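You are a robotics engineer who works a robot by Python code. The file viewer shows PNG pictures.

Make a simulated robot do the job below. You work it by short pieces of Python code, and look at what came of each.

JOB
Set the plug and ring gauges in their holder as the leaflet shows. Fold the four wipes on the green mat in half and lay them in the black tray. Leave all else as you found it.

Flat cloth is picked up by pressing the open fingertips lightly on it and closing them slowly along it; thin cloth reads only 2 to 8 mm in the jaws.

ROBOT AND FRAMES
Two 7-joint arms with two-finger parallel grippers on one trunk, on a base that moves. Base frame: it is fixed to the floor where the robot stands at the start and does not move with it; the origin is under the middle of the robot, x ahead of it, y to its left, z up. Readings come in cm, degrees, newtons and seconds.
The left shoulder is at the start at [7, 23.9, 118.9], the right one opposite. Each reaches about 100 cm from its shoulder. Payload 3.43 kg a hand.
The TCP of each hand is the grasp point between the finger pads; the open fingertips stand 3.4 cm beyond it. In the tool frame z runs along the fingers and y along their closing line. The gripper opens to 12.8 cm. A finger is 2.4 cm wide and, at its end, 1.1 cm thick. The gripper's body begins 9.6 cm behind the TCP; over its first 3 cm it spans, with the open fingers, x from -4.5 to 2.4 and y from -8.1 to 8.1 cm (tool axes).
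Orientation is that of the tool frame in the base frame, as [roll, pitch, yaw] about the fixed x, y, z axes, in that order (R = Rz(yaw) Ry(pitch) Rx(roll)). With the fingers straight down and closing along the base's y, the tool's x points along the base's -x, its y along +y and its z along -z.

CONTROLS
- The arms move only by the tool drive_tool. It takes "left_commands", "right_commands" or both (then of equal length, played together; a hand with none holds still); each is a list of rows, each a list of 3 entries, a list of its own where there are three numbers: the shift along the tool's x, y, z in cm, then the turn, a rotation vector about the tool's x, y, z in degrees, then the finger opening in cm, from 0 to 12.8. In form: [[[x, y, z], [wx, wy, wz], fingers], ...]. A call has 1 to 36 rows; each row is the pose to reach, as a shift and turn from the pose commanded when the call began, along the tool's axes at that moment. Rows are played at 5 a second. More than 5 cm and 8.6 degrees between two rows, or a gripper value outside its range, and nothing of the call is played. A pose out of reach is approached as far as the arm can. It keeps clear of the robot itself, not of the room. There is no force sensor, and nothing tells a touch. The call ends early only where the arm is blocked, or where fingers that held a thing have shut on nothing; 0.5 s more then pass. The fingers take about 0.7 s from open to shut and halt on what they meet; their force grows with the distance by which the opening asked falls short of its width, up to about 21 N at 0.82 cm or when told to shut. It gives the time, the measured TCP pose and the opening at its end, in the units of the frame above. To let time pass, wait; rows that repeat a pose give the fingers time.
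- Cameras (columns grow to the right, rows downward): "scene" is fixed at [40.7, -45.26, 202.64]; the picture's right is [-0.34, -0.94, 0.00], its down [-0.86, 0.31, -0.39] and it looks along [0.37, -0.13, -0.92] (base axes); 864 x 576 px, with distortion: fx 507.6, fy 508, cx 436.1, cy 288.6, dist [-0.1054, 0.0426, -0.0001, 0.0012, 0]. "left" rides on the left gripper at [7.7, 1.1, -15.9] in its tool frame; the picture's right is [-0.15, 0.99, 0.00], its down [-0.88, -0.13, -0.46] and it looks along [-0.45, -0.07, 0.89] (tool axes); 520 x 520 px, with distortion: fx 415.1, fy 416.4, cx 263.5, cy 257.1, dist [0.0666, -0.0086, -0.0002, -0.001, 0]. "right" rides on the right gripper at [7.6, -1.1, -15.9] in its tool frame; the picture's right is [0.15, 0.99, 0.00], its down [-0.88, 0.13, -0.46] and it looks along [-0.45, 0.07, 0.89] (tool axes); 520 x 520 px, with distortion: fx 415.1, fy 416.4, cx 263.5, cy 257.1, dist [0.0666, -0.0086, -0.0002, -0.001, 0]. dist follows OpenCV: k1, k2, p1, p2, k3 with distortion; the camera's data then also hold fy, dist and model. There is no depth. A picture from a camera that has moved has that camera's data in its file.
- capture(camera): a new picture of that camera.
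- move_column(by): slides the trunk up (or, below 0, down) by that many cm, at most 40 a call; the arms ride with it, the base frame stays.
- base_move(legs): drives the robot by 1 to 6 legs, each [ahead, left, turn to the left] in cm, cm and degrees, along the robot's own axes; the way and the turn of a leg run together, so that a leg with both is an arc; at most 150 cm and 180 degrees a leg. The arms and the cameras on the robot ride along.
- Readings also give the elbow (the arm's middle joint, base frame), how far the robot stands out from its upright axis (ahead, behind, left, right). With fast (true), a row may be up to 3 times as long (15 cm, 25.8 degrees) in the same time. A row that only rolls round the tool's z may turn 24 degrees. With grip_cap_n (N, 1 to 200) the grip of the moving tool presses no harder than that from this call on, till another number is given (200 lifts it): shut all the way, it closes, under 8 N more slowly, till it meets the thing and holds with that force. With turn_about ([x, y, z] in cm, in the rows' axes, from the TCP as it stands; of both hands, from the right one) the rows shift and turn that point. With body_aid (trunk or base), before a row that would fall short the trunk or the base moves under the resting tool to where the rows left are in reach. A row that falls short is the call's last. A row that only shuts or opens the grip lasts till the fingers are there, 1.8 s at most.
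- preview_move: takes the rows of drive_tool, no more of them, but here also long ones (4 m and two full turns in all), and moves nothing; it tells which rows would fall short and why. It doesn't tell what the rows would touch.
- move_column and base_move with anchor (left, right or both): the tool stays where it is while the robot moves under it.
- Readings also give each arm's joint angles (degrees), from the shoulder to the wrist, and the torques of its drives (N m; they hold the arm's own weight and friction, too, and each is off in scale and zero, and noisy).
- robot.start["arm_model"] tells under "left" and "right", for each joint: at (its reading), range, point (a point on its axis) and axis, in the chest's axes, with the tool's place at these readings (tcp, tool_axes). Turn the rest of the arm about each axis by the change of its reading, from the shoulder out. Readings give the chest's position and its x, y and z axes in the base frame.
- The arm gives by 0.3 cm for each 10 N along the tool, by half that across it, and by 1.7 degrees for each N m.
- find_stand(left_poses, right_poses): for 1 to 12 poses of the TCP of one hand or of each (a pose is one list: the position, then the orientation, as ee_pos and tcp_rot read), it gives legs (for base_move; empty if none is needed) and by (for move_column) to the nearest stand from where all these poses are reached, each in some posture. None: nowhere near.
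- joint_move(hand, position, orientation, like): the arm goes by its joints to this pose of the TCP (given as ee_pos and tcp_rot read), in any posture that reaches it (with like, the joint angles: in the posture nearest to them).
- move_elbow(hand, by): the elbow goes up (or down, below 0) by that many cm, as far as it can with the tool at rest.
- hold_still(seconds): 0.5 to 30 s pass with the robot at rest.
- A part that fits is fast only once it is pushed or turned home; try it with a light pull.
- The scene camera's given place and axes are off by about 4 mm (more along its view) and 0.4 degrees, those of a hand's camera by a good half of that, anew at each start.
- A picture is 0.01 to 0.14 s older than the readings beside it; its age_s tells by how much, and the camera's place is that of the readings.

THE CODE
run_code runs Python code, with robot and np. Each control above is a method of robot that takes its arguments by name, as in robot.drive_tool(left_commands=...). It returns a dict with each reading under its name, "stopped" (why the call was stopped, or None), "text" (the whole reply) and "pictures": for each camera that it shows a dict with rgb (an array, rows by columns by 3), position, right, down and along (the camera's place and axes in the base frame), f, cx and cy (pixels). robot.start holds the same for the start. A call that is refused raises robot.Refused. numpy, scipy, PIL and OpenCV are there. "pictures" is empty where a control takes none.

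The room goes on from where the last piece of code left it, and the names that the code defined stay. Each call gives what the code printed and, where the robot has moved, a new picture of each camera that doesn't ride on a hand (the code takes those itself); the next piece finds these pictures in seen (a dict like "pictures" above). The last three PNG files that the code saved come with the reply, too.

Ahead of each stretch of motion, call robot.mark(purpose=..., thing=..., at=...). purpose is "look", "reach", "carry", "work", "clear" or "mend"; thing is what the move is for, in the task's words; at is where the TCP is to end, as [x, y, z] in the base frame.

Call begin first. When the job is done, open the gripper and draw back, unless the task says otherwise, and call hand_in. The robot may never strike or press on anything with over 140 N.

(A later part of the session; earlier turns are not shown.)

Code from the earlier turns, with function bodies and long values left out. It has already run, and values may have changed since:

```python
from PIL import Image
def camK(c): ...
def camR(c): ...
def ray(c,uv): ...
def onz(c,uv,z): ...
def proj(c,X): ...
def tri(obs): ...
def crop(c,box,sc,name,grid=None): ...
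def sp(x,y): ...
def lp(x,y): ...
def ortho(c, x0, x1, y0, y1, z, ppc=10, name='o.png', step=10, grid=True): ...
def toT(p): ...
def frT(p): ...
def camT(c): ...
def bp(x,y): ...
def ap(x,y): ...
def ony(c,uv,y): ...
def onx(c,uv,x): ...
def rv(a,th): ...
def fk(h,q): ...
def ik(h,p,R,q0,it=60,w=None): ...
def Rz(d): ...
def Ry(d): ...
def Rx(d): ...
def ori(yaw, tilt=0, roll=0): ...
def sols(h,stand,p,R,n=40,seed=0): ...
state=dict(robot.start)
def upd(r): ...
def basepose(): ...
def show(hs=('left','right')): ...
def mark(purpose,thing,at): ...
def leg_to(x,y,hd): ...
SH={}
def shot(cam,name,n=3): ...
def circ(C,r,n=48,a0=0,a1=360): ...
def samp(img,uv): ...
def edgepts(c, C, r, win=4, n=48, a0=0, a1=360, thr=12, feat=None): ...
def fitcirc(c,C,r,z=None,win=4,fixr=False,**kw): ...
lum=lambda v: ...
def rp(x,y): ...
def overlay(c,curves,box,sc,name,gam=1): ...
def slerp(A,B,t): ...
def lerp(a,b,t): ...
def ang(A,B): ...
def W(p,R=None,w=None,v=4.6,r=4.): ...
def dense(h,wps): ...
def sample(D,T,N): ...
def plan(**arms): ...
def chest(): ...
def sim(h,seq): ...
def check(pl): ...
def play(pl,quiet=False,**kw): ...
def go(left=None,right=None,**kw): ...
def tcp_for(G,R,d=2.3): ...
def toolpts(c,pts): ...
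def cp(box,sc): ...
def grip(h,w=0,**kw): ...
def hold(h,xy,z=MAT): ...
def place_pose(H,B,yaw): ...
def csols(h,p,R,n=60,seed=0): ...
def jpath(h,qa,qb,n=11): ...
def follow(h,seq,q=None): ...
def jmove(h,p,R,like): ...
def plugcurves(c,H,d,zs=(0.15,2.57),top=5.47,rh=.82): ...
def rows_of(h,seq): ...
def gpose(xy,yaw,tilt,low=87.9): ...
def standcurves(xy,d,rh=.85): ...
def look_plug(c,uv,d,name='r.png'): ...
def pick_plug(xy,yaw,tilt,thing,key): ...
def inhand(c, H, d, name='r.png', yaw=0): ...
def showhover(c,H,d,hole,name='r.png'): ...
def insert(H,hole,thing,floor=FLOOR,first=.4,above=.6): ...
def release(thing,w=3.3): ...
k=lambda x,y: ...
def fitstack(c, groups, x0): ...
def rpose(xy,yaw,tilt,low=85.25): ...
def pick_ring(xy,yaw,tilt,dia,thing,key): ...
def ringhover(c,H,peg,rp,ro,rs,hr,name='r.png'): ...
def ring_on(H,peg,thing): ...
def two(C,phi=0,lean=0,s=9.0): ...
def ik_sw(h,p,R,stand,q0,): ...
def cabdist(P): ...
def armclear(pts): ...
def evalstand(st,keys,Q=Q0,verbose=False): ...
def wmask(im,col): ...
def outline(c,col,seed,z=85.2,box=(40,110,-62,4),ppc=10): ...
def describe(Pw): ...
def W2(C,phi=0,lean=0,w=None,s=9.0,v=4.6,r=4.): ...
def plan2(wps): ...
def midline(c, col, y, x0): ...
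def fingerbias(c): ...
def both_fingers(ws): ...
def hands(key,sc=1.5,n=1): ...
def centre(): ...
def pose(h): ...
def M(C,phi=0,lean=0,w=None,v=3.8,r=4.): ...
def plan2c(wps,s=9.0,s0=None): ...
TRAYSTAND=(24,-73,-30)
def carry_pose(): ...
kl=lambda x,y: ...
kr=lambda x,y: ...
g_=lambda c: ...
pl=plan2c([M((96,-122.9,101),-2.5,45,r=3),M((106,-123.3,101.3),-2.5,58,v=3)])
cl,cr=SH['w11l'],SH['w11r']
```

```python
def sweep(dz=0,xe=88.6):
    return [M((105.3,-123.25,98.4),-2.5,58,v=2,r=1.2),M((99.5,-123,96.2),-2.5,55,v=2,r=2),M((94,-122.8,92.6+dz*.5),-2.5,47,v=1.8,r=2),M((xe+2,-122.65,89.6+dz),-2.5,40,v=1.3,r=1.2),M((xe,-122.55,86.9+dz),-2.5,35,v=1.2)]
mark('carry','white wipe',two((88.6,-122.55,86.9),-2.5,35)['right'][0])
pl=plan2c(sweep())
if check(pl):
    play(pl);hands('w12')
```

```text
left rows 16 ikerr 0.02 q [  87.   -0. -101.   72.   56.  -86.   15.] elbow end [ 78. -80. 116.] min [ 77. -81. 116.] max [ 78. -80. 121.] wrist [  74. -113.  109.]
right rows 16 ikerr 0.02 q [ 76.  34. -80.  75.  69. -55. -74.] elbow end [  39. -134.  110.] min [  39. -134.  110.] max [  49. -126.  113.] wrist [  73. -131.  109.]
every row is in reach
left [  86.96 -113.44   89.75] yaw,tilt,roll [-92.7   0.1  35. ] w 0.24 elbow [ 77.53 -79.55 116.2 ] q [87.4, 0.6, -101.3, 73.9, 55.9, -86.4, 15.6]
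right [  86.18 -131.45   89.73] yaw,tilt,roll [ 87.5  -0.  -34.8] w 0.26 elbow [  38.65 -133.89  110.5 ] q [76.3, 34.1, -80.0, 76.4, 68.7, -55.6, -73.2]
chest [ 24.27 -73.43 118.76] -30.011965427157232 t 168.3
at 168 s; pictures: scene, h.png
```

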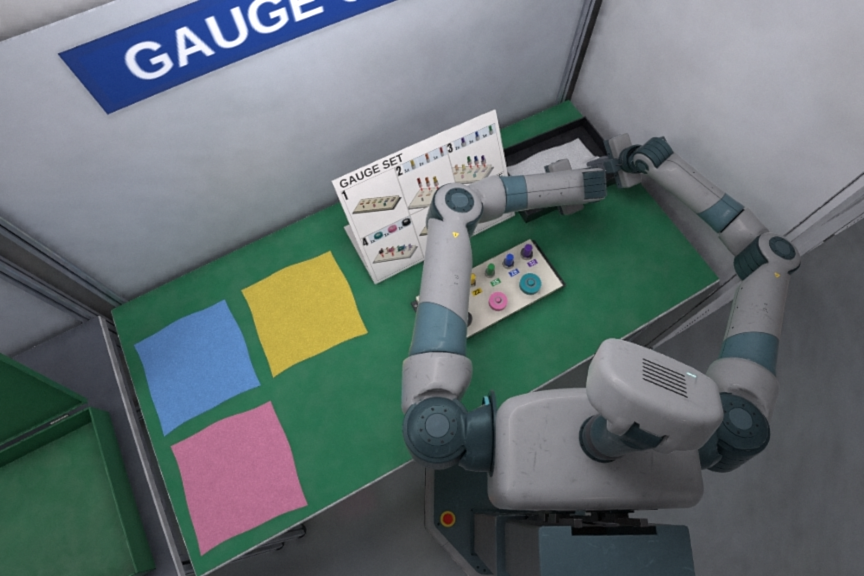

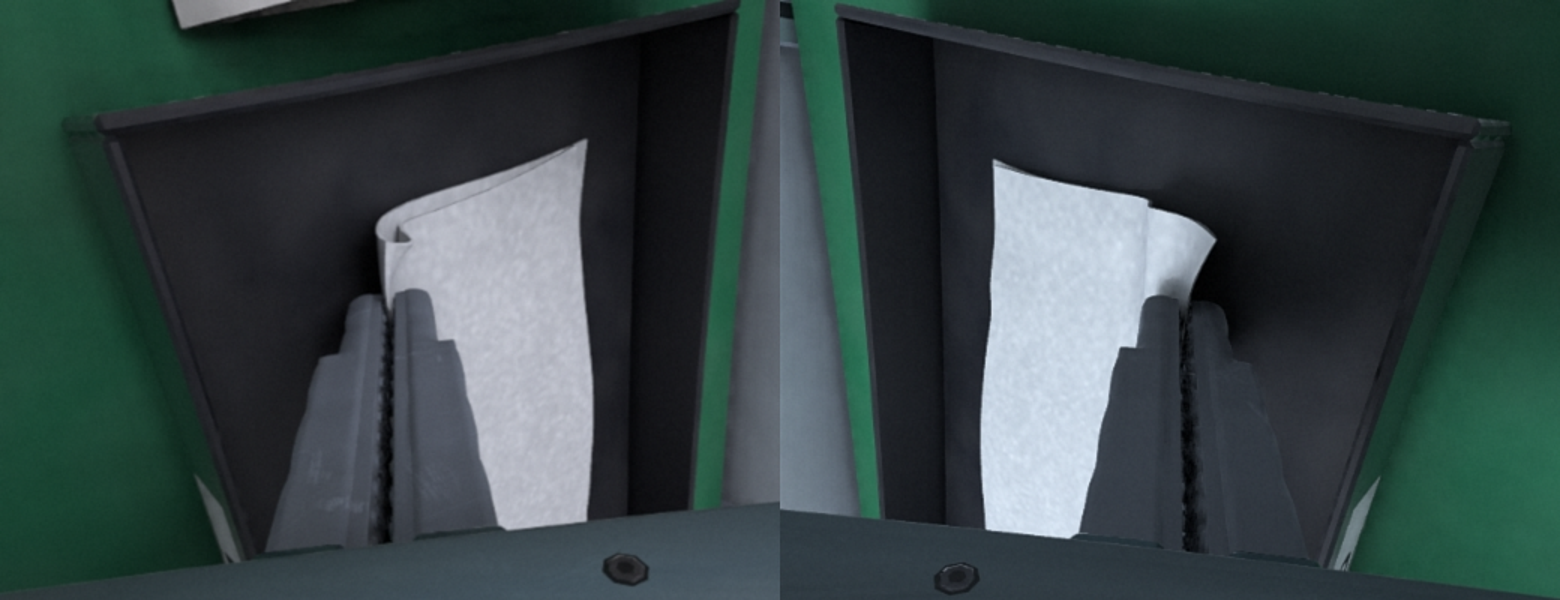

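```python
def relpose(rel,z):
    c,h0=basepose();b=c-Rz(h0)@[.4,0,0];C=b+Rz(h0)@[rel[0],rel[1],0];C[2]=z;return C,h0
def letgo(thing,rel=(52,10)):
    C0,A,_=centre();Cb,phi=relpose(rel,101)
    mark('clear',thing,two(Cb,phi,5)['right'][0])
    both_fingers([2.2])
    pl=plan2c([M(C0+A@[0,0,3.6],-2.5,35,2.2,v=1.3,r=1),M(C0+[-5,1,11],-4,28,3,r=4),M((78,-110,101),-14,16,5,r=8),M(Cb,phi,5,7)])
    if check(pl): play(pl)
letgo('white wipe')
c=shot('scene','s6',4);ortho(c,76,110,-145,-100,85.6,ppc=28,step=5);
```

```text
widths 2.24 2.24 z 89.74 89.78 t 168.8
left rows 15 ikerr 0.02 q [ 95.  43. -81. 121.  95. -98. -11.] elbow end [ 84. -49. 122.] min [ 78. -80. 116.] max [ 85. -49. 123.] wrist [ 76. -82. 128.]
right rows 15 ikerr 0.02 q [  94.   16.  -80.  109.   92. -100.    4.] elbow end [  50. -126.  122.] min [  37. -136.  111.] max [  50. -126.  122.] wrist [ 67. -97. 128.]
every row is in reach
left [ 78.27 -82.54 104.41] yaw,tilt,roll [-119.9    0.1    5. ] w 6.85 elbow [ 84.15 -48.91 122.6 ] q [95.7, 43.3, -81.2, 121.8, 95.2, -97.5, -11.0]
right [ 69.2  -98.29 104.39] yaw,tilt,roll [60.2 -0.2 -4.8] w 6.87 elbow [  49.85 -125.73  122.9 ] q [95.0, 16.0, -80.9, 109.6, 93.0, -98.7, 3.6]
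chest [ 24.31 -73.18 118.72] -30.00662035965102 t 173.0
at 173 s; pictures: scene, o.png
```

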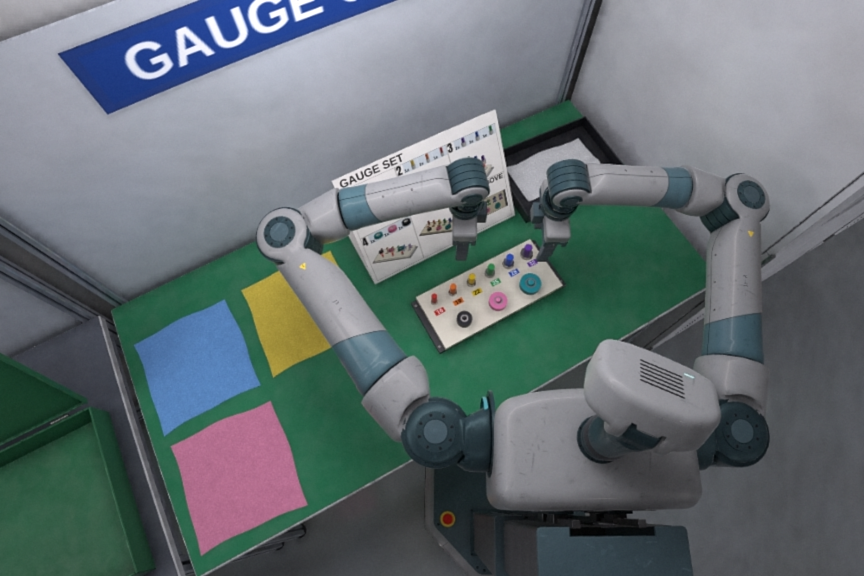

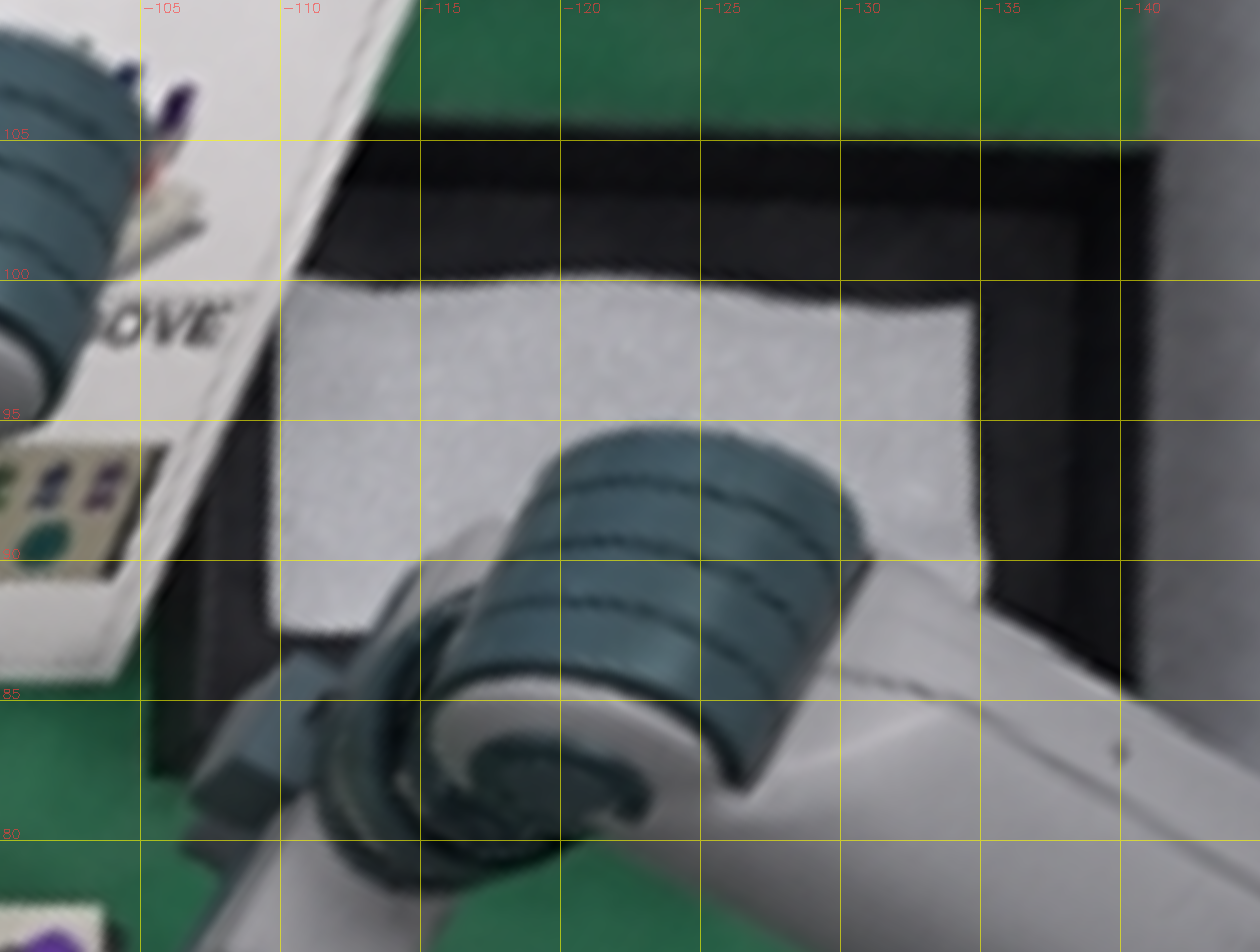

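```python
def approach(col,stand,C,phi):
    mark('reach',col+' wipe',two((C[0],C[1],85),phi,0)['right'][0])
    upd(robot.base_move(legs=[leg_to(*stand)]))
    pl=plan2c([M((C[0],C[1],92),phi,0,7,r=3),M((C[0],C[1],88),phi,0,7,v=2.5)])
    if not check(pl): return
    play(pl);hands(col+'1')
    for h,sg in(('l',1),('r',-1)): print(h,np.round(midline(SH[col+'1'+h],col,C[1]+sg*9,C[0]),2))
approach('yellow',(24,-62,0),(88.05,-43.6),-2.3)
c=shot('scene','s7',4);ortho(c,76,110,-145,-100,85.6,ppc=20,step=5);
```

```text
left rows 8 ikerr 0.01 q [ 84.  43. -87.  93.  86. -90. -42.] elbow end [ 64. -11. 115.] min [ 64. -11. 115.] max [ 64. -10. 122.] wrist [ 88. -35. 115.]
right rows 8 ikerr 0.01 q [ 85.   1. -88.  72.  85. -90. -17.] elbow end [ 74. -83. 115.] min [ 73. -94. 115.] max [ 74. -83. 122.] wrist [ 88. -53. 115.]
every row is in reach
left [ 88.4  -34.5   91.36] yaw,tilt,roll [-92.3   0.1   0.1] w 6.85 elbow [ 63.9  -10.82 115.7 ] q [84.1, 43.9, -86.4, 94.4, 85.5, -89.6, -41.9]
right [ 87.64 -52.46  91.41] yaw,tilt,roll [87.8 -0.  -0.1] w 6.87 elbow [ 73.64 -83.7  115.4 ] q [85.3, 1.2, -88.1, 73.4, 84.7, -90.1, -15.8]
chest [ 24.42 -61.86 118.83] -0.034909152547593046 t 177.1
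l [ 76.35 101.1   88.72]
r [ 75.15 100.1   87.62]
at 177 s; pictures: scene, h.png, o.png
```

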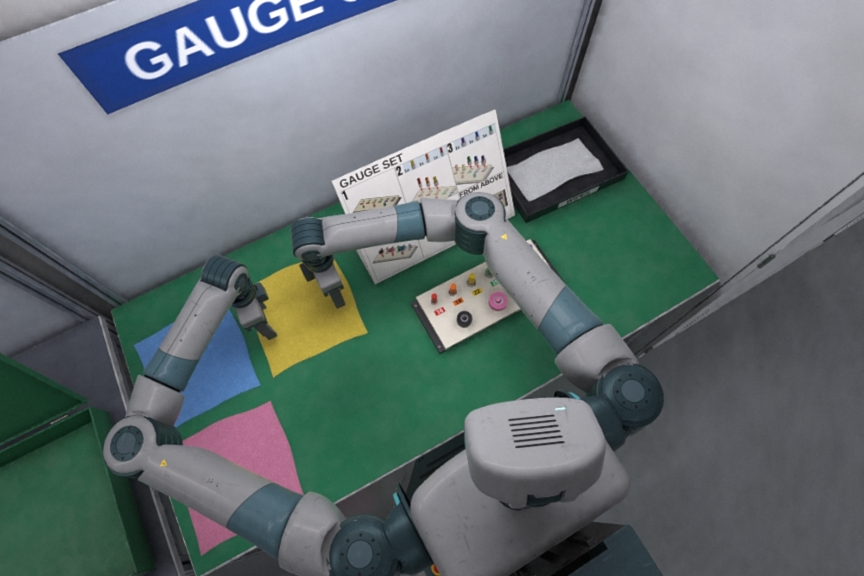

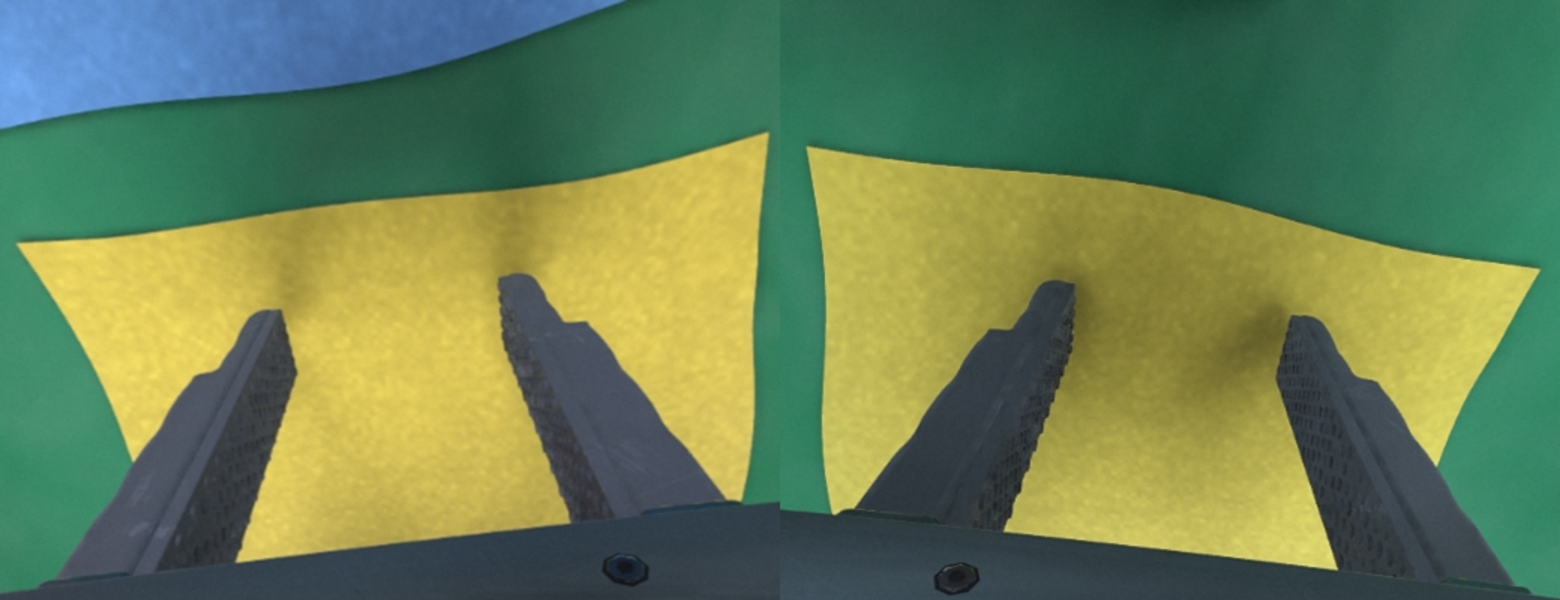

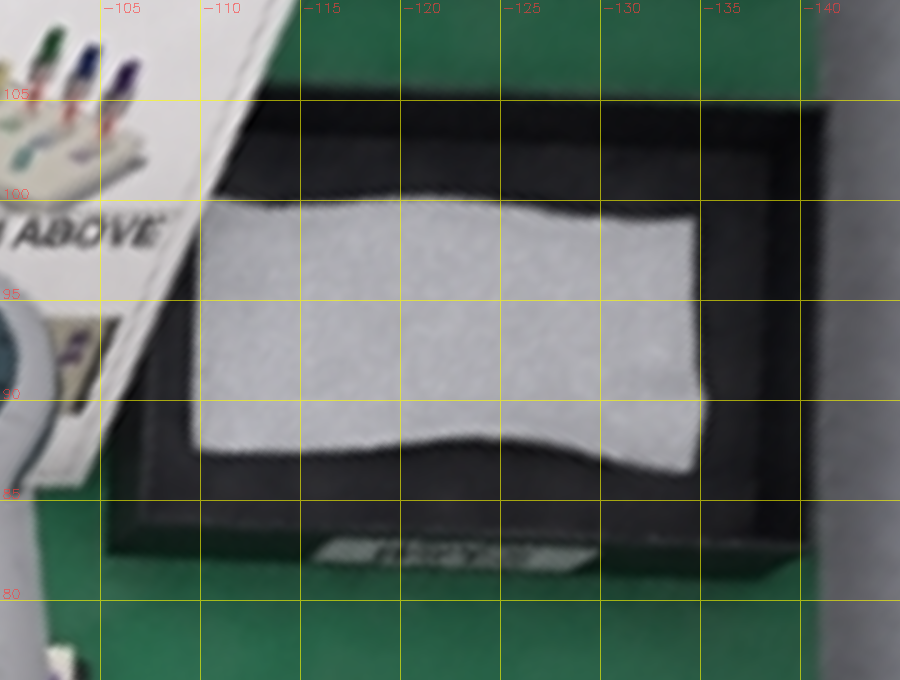

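```python
def press_close(col,C,phi,ztip=84.92,upto=3.3):
    a=W2((C[0],C[1],ztip),phi,0,7,v=1.0);b=W2((C[0],C[1],86),phi,0,7,v=1.5,r=.5)
    mark('reach',col+' wipe',a['right']['p']);play(plan2([b,a]),quiet=True)
    print('lag',[round(pose(h)[0][2]-a[h]['p'][2],2) for h in a])
    mark('work',col+' wipe',a['right']['p']);both_fingers(np.arange(6.5,upto-.01,-.32));hands(col+'2')
    for h,sg in(('l',1),('r',-1)): print(h,np.round(midline(SH[col+'2'+h],col,C[1]+sg*9.3,C[0]),2))
Cy=(88.27,-43.6);press_close('yellow',Cy,-3.3)
```

```text
lag [np.float64(0.23), np.float64(0.23)]
widths 3.37 3.33 z 88.55 88.54 t 181.1
l [77.77 99.92 88.84]
r [76.62 98.57 87.59]
at 181 s; pictures: scene, h.png
```

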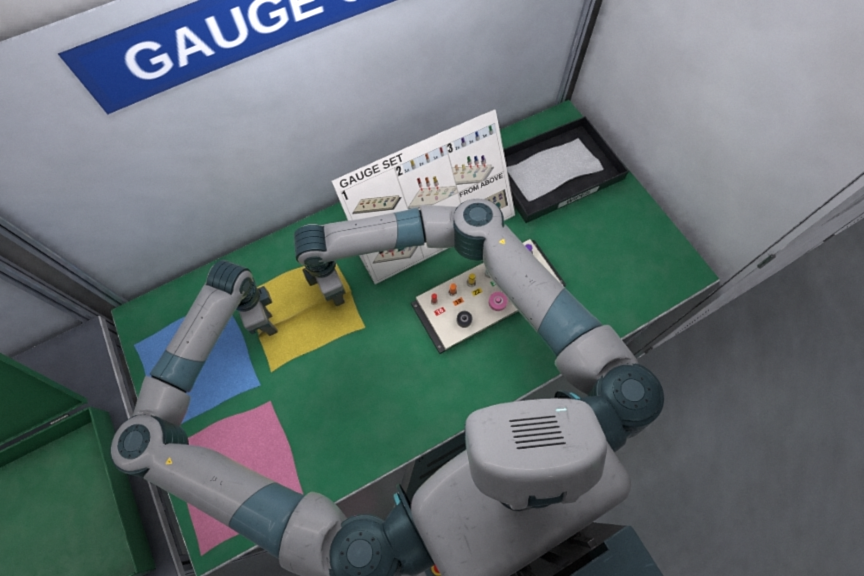

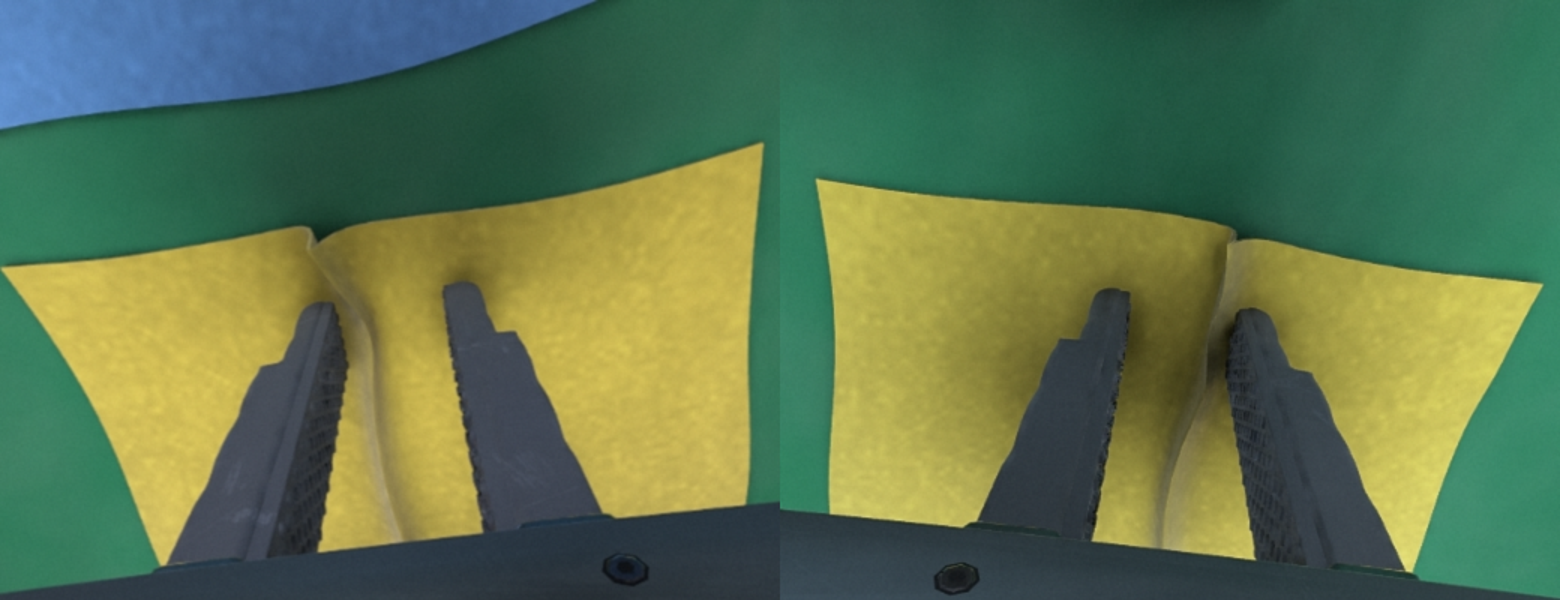

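```python
def finish_pinch(col):
    both_fingers([3.0,2.65,2.3,1.95,1.6,1.25,.7,0,0])
    return state['left_gripper_width'],state['right_gripper_width']
print(evalstand((24,-73,-30,119),[((70,-103.6,105.5),-20,15)],verbose=True))
w=finish_pinch('yellow');hands('yellow3')
if min(w)>.12:
    mark('work','yellow wipe',two((86,-46,105.5),0,5)['right'][0])
    pl=plan2c([M((Cy[0],Cy[1],90),-3.3,0,0,v=1.5,r=1),M((Cy[0]-1,Cy[1],100),-3,3,0,v=3,r=3),M((86,-46,105.5),0,5,0,v=3)])
    if check(pl): play(pl);hands('yellow4')
```

```text
(70, -103.6, 105.5) left [102.  23. -84. 117.  90. -99.  14.] e0.0 elbow [ 83. -64. 128.] wrist [ 67. -93. 132.]
(70, -103.6, 105.5) right [100.  36. -82. 118.  90. -94. -18.] e0.0 elbow [  38. -134.  126.] wrist [  60. -110.  132.]
(np.float64(0.010536295669139308), [5.7], 16, 117)
widths 0.78 0.88 z 88.55 88.55 t 188.6
left rows 10 ikerr 0.02 q [  98.   43.  -80.  100.   94. -101.  -32.] elbow end [ 64. -11. 124.] min [ 64. -11. 114.] max [ 64. -10. 124.] wrist [ 84. -37. 132.]
right rows 10 ikerr 0.02 q [  98.    5.  -80.   82.   92. -100.  -14.] elbow end [ 73. -86. 125.] min [ 73. -86. 114.] max [ 74. -83. 125.] wrist [ 84. -55. 132.]
every row is in reach
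left [ 85.74 -37.01 108.61] yaw,tilt,roll [-90.2  -0.1   4.9] w 0.24 elbow [ 63.68 -10.88 124.1 ] q [98.4, 43.7, -80.8, 101.3, 94.6, -101.0, -32.0]
right [ 85.77 -55.03 108.69] yaw,tilt,roll [90.3 -0.4 -5. ] w 0.26 elbow [ 73.29 -86.58 125.4 ] q [98.2, 5.1, -80.0, 82.1, 91.4, -100.8, -13.0]
chest [ 24.41 -61.88 118.69] -0.04145307233045884 t 191.4
at 191 s; pictures: scene, h.png
```

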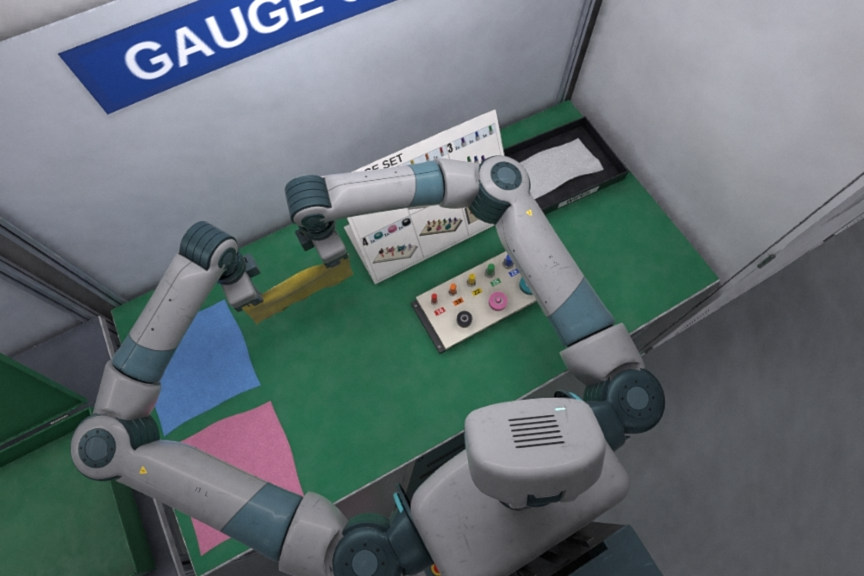

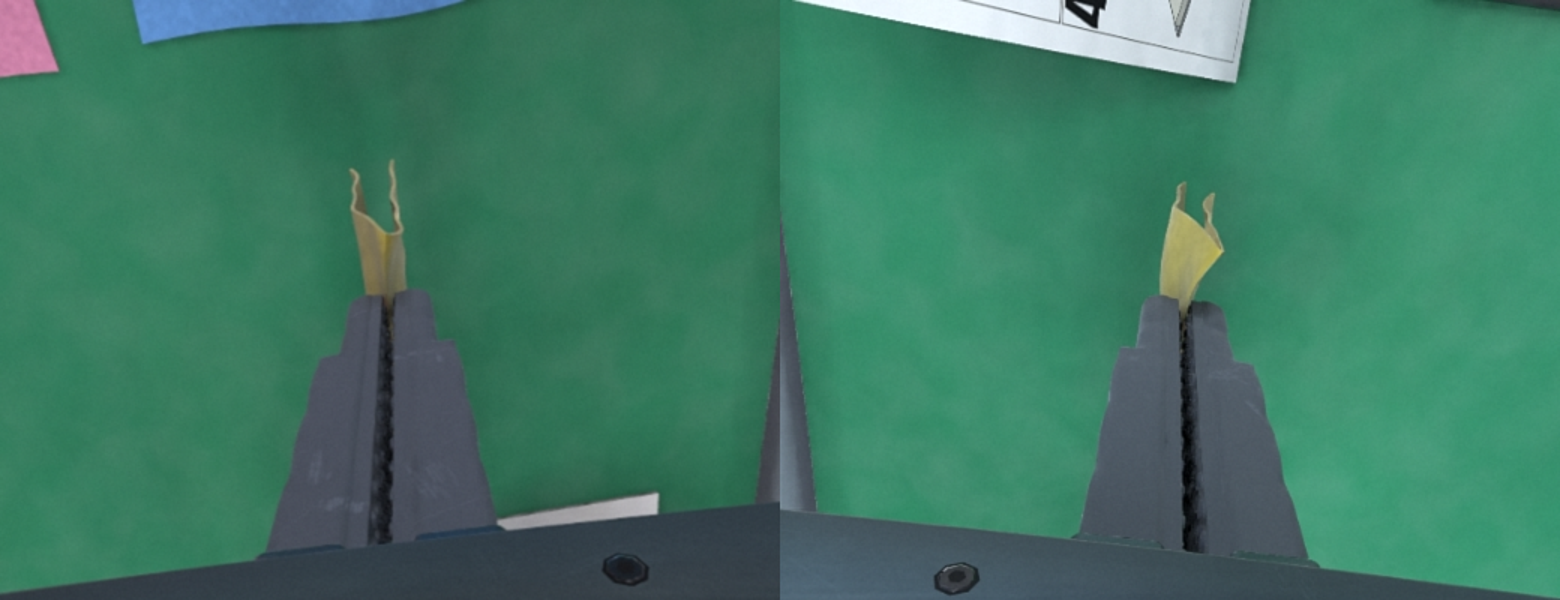

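```python
c=shot('scene','s8',2);crop(c,(225,235,365,335),8,'a.png')
def carry_to_tray(col,pre=[]):
    C,h0=relpose((55,-3.6),106)
    pl=plan2c(pre+[M(C,h0+10,15,0)])
    if not check(pl): return
    mark('carry',col+' wipe',two((88.6,-122.55,87.3),-2.5,35)['right'][0]);play(pl,quiet=True)
    upd(robot.base_move(legs=[leg_to(*TRAYSTAND)]));print(basepose(),centre()[0],state['left_gripper_width'],state['right_gripper_width'])
    if state['stopped']: return
    pl=plan2c([M((80,-120,104.5),-6,27,r=6),M((96,-122.9,103),-2.5,46,r=5),M((106,-123.3,101.8),-2.5,58,v=3)])
    if check(pl): play(pl);hands(col+'5')
carry_to_tray('yellow')
```

```text
left rows 8 ikerr 0.01 q [ 102.   22.  -82.  117.   91. -100.   14.] elbow end [ 71. -24. 128.] min [ 64. -24. 124.] max [ 71. -11. 128.] wrist [ 71. -58. 132.]
right rows 8 ikerr 0.02 q [ 97.  35. -76. 118.  89. -98. -18.] elbow end [  67. -108.  124.] min [  67. -108.  124.] max [ 73. -87. 125.] wrist [ 74. -76. 132.]
every row is in reach
(array([ 24.29, -73.29, 118.64]), np.float64(-29.95232081330009)) [  69.95 -103.54  105.98] 0.24 0.26
left rows 15 ikerr 0.00 q [  96.   -2. -108.   55.   46.  -77.    5.] elbow end [ 77. -81. 122.] min [ 77. -81. 122.] max [ 83. -64. 128.] wrist [  84. -113.  116.]
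right rows 15 ikerr 0.02 q [ 81.  17. -69.  46.  73. -39. -92.] elbow end [  49. -126.  113.] min [  35. -136.  113.] max [  49. -126.  124.] wrist [  83. -131.  116.]
every row is in reach
left [ 103.57 -114.08  103.66] yaw,tilt,roll [-92.6  -0.   58. ] w 0.24 elbow [ 77.15 -80.   122.4 ] q [96.5, -0.5, -108.1, 57.3, 45.9, -77.6, 6.1]
right [ 102.82 -132.15  103.61] yaw,tilt,roll [ 87.5   0.1 -57.8] w 0.24 elbow [  49.02 -126.51  113.3 ] q [81.1, 17.4, -68.9, 47.9, 70.8, -39.6, -89.7]
chest [ 24.43 -73.34 118.57] -29.92681552815701 t 201.7
at 202 s; pictures: scene, a.png, h.png
```

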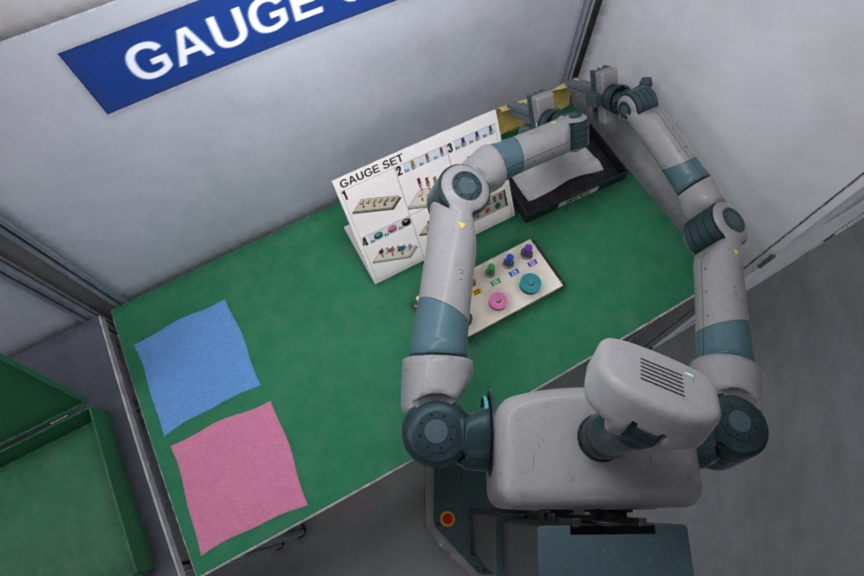

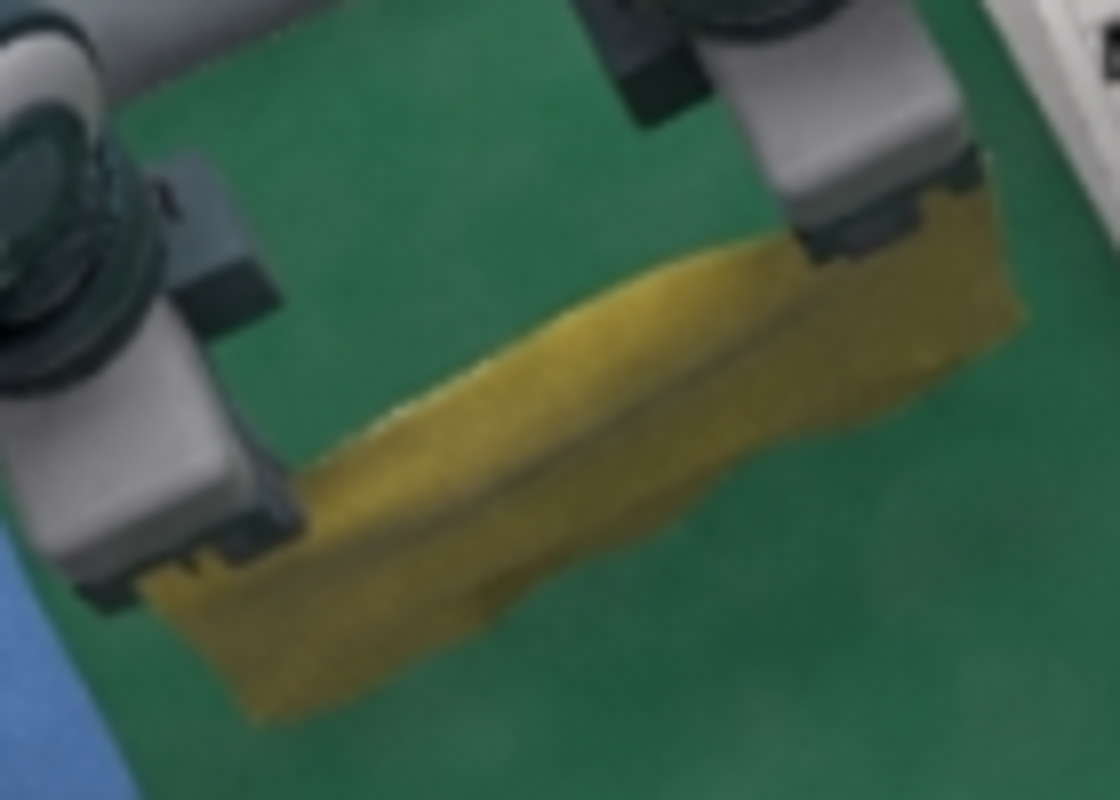

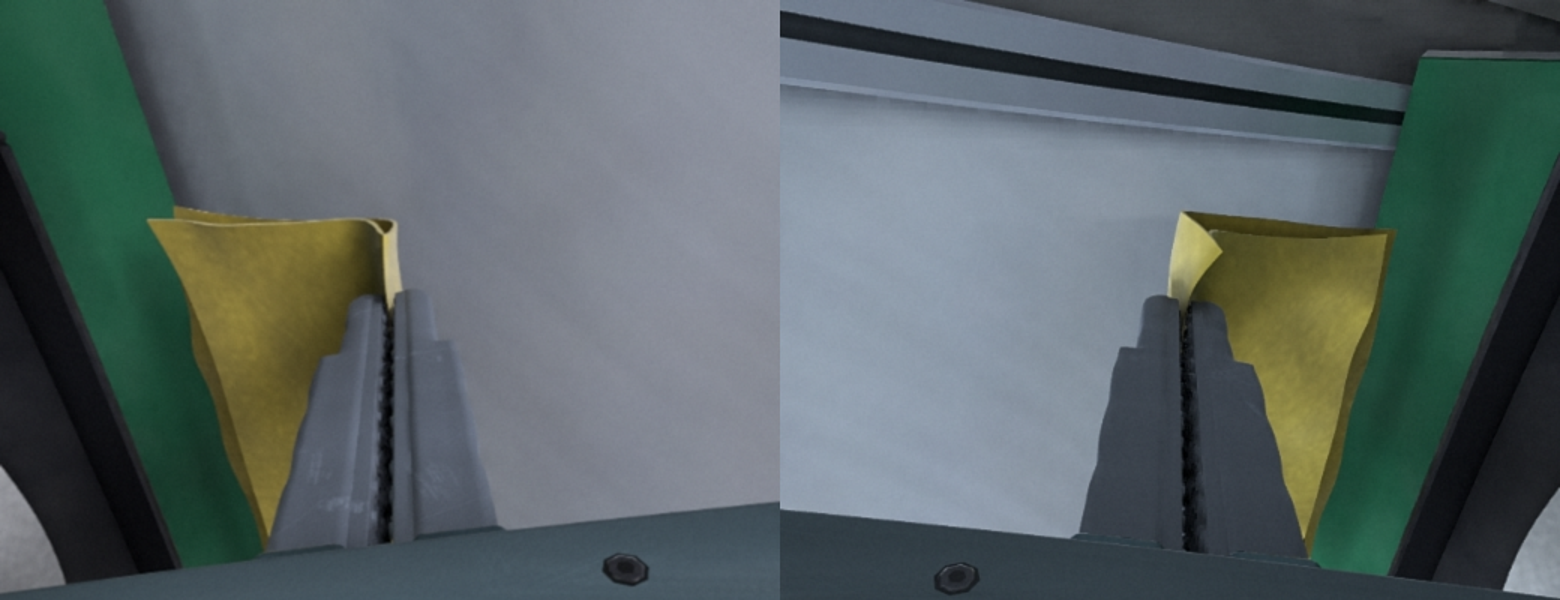

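```python
cl,cr=SH['yellow5l'],SH['yellow5r']
print(ony(cl,kl(148,219),-110.6),ony(cl,kl(174,206),-110.9),ony(cr,kr(1388,234),-135.4),ony(cr,kr(1396,229),-135.5))
pl=plan2c(sweep(.5,88.6))
if check(pl):
    play(pl);hands('yellow6')
```

```text
[ 106.56 -110.6    90.78] [ 109.46 -110.9    88.78] [ 105.41 -135.4    92.64] [ 105.77 -135.5    91.79]
left rows 16 ikerr 0.02 q [  88.   -0. -102.   72.   57.  -86.   15.] elbow end [ 78. -80. 116.] min [ 77. -81. 116.] max [ 78. -80. 121.] wrist [  74. -113.  110.]
right rows 16 ikerr 0.02 q [ 75.  34. -76.  76.  68. -57. -75.] elbow end [  39. -134.  109.] min [  39. -134.  109.] max [  49. -126.  113.] wrist [  73. -131.  110.]
every row is in reach
left [  87.06 -113.58   90.12] yaw,tilt,roll [-92.4  -0.1  35. ] w 0.24 elbow [ 77.4  -79.73 116.4 ] q [87.8, 0.0, -101.2, 73.1, 56.5, -86.8, 15.3]
right [  86.26 -131.48   90.16] yaw,tilt,roll [ 87.3   0.1 -35.3] w 0.24 elbow [  38.55 -133.88  109.81] q [75.0, 34.4, -77.1, 77.0, 67.3, -57.0, -73.4]
chest [ 24.36 -73.36 118.65] -29.92681552815701 t 207.0
at 207 s; pictures: scene, h.png
```

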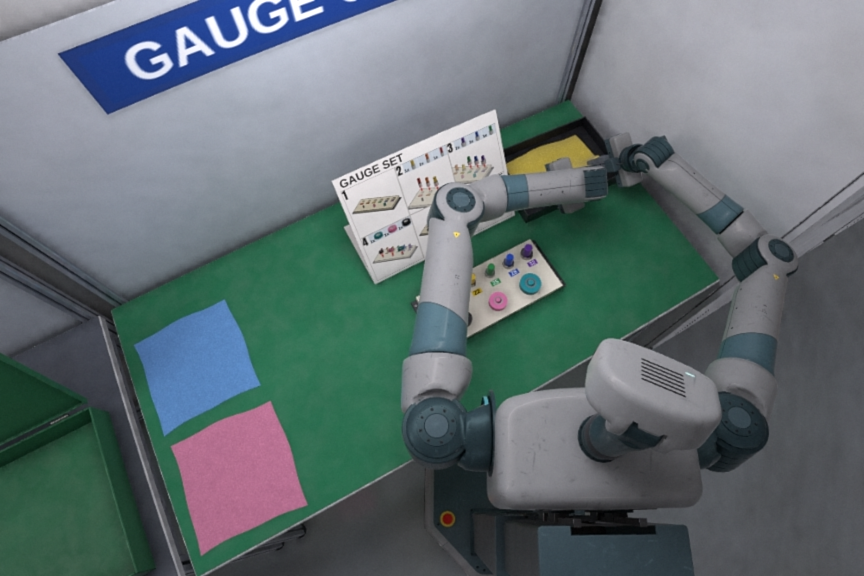

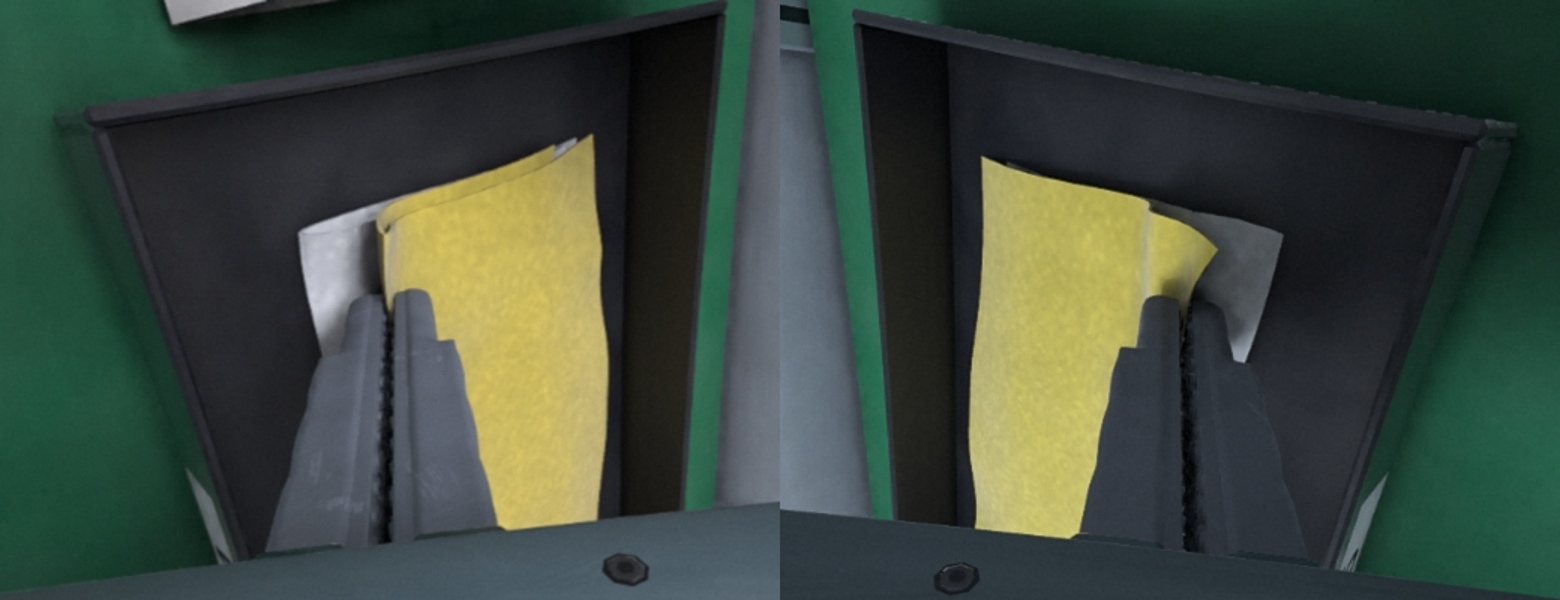

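```python
cl,cr=shot('left','yellow6l',4),shot('right','yellow6r',4)
a_=crop(g_(cl),(230,70,420,190),4.5,'t.png');b_=crop(g_(cr),(120,85,310,205),4.5,'t.png');Image.fromarray(np.hstack([np.array(a_),np.array(b_)])).save('h.png')
print('L top',onz(cl,kl(593,134),86),'low',onz(cl,kl(554,145),85.9),'white',onz(cl,kl(577,138),85.7),'white fold',onz(cl,kl(299,231),85.7))
print('R top',onz(cr,kr(982,157),86),'white',onz(cr,kr(1003,163),85.7),'white fold',onz(cr,kr(1283,235),85.7))
print('white, when laid',onz(SH['w12l'],kl(587,139),85.7),onz(SH['w12r'],kr(993,159),85.7))
```

```text
L top [ 100.36 -110.21   86.  ] low [  98.28 -110.12   85.9 ] white [  99.79 -110.22   85.7 ] white fold [  87.14 -110.07   85.7 ]
R top [  99.19 -135.28   86.  ] white [  98.31 -135.18   85.7 ] white fold [  85.7  -135.02   85.7 ]
white, when laid [  99.82 -110.21   85.7 ] [  98.17 -135.27   85.7 ]
at 207 s; pictures: t.png, h.png
```

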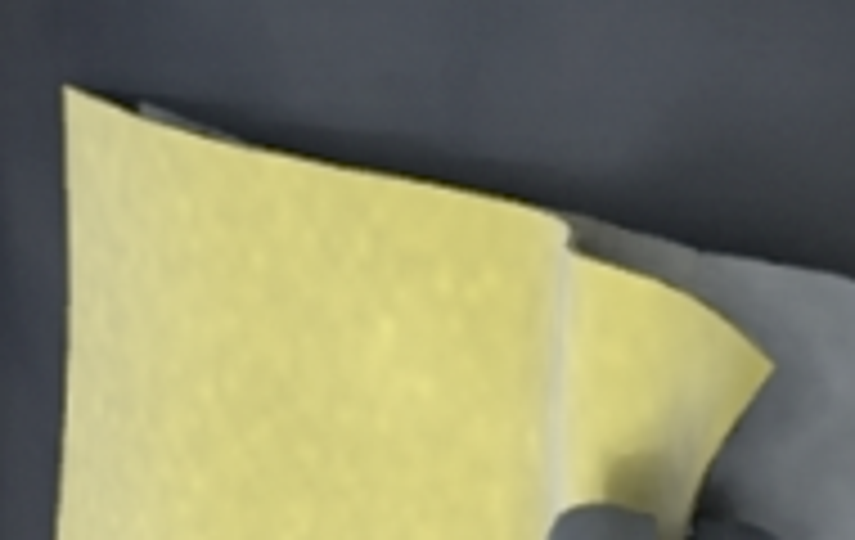

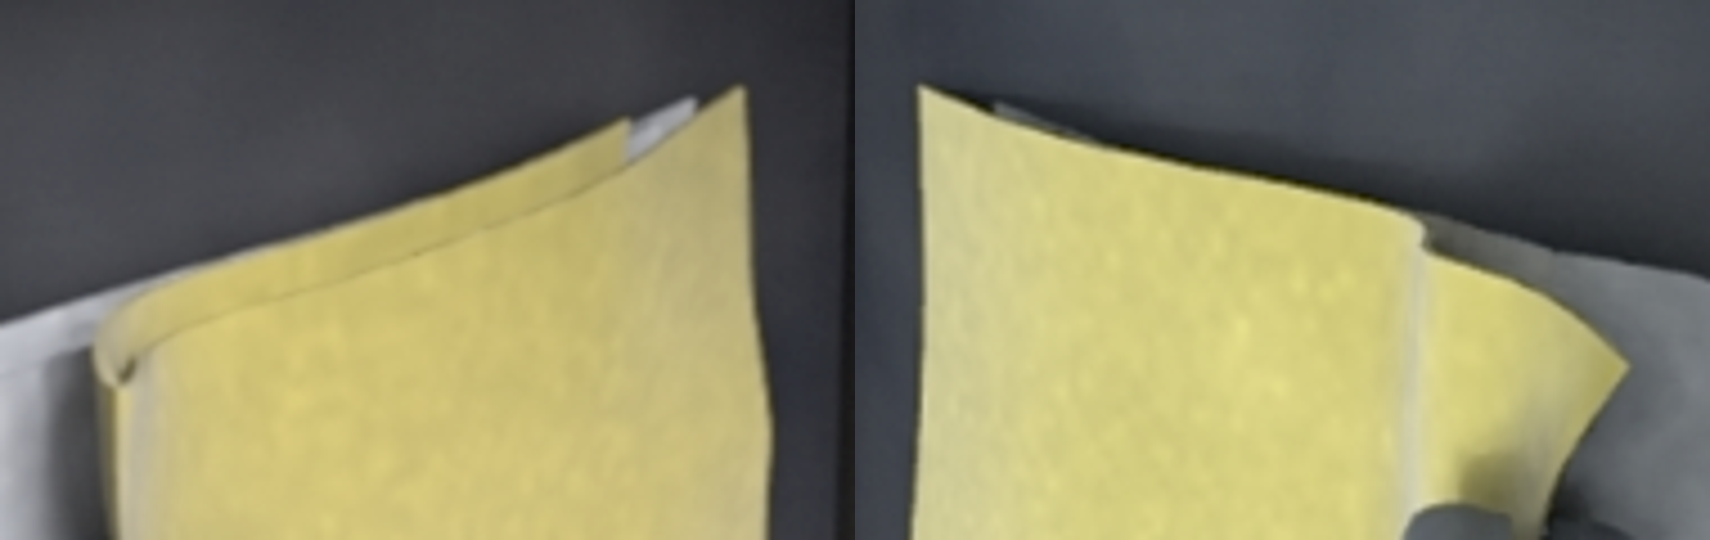

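```python
for k_ in('yellow1','yellow2','yellow3'):
    print(k_,[np.round(midline(SH[k_+h],'yellow',-43.6+sg*d,88.2),2) for h,sg in(('l',1),('r',-1)) for d in(9.3,11.3)])
im=np.hstack([SH['yellow3l']['rgb'][60:300,130:400],SH['yellow3r']['rgb'][60:300,130:400]]);Image.fromarray(im).resize((1620,720),Image.BICUBIC).save('h.png')
```

```text
yellow1 [array([ 76.35, 101.15,  88.75]), array([ 76.1 , 101.15,  88.62]), array([ 75.1, 100.1,  87.6]), array([ 74.8, 100. ,  87.4])]
yellow2 [array([77.75, 99.95, 88.85]), array([ 77.55, 100.  ,  88.77]), array([76.6, 98.6, 87.6]), array([76.35, 98.5 , 87.42])]
yellow3 [array([79.  , 99.85, 89.42]), array([78.85, 99.9 , 89.37]), array([77.75, 98.35, 88.05]), array([77.5, 98.3, 87.9])]
at 207 s; pictures: h.png
```

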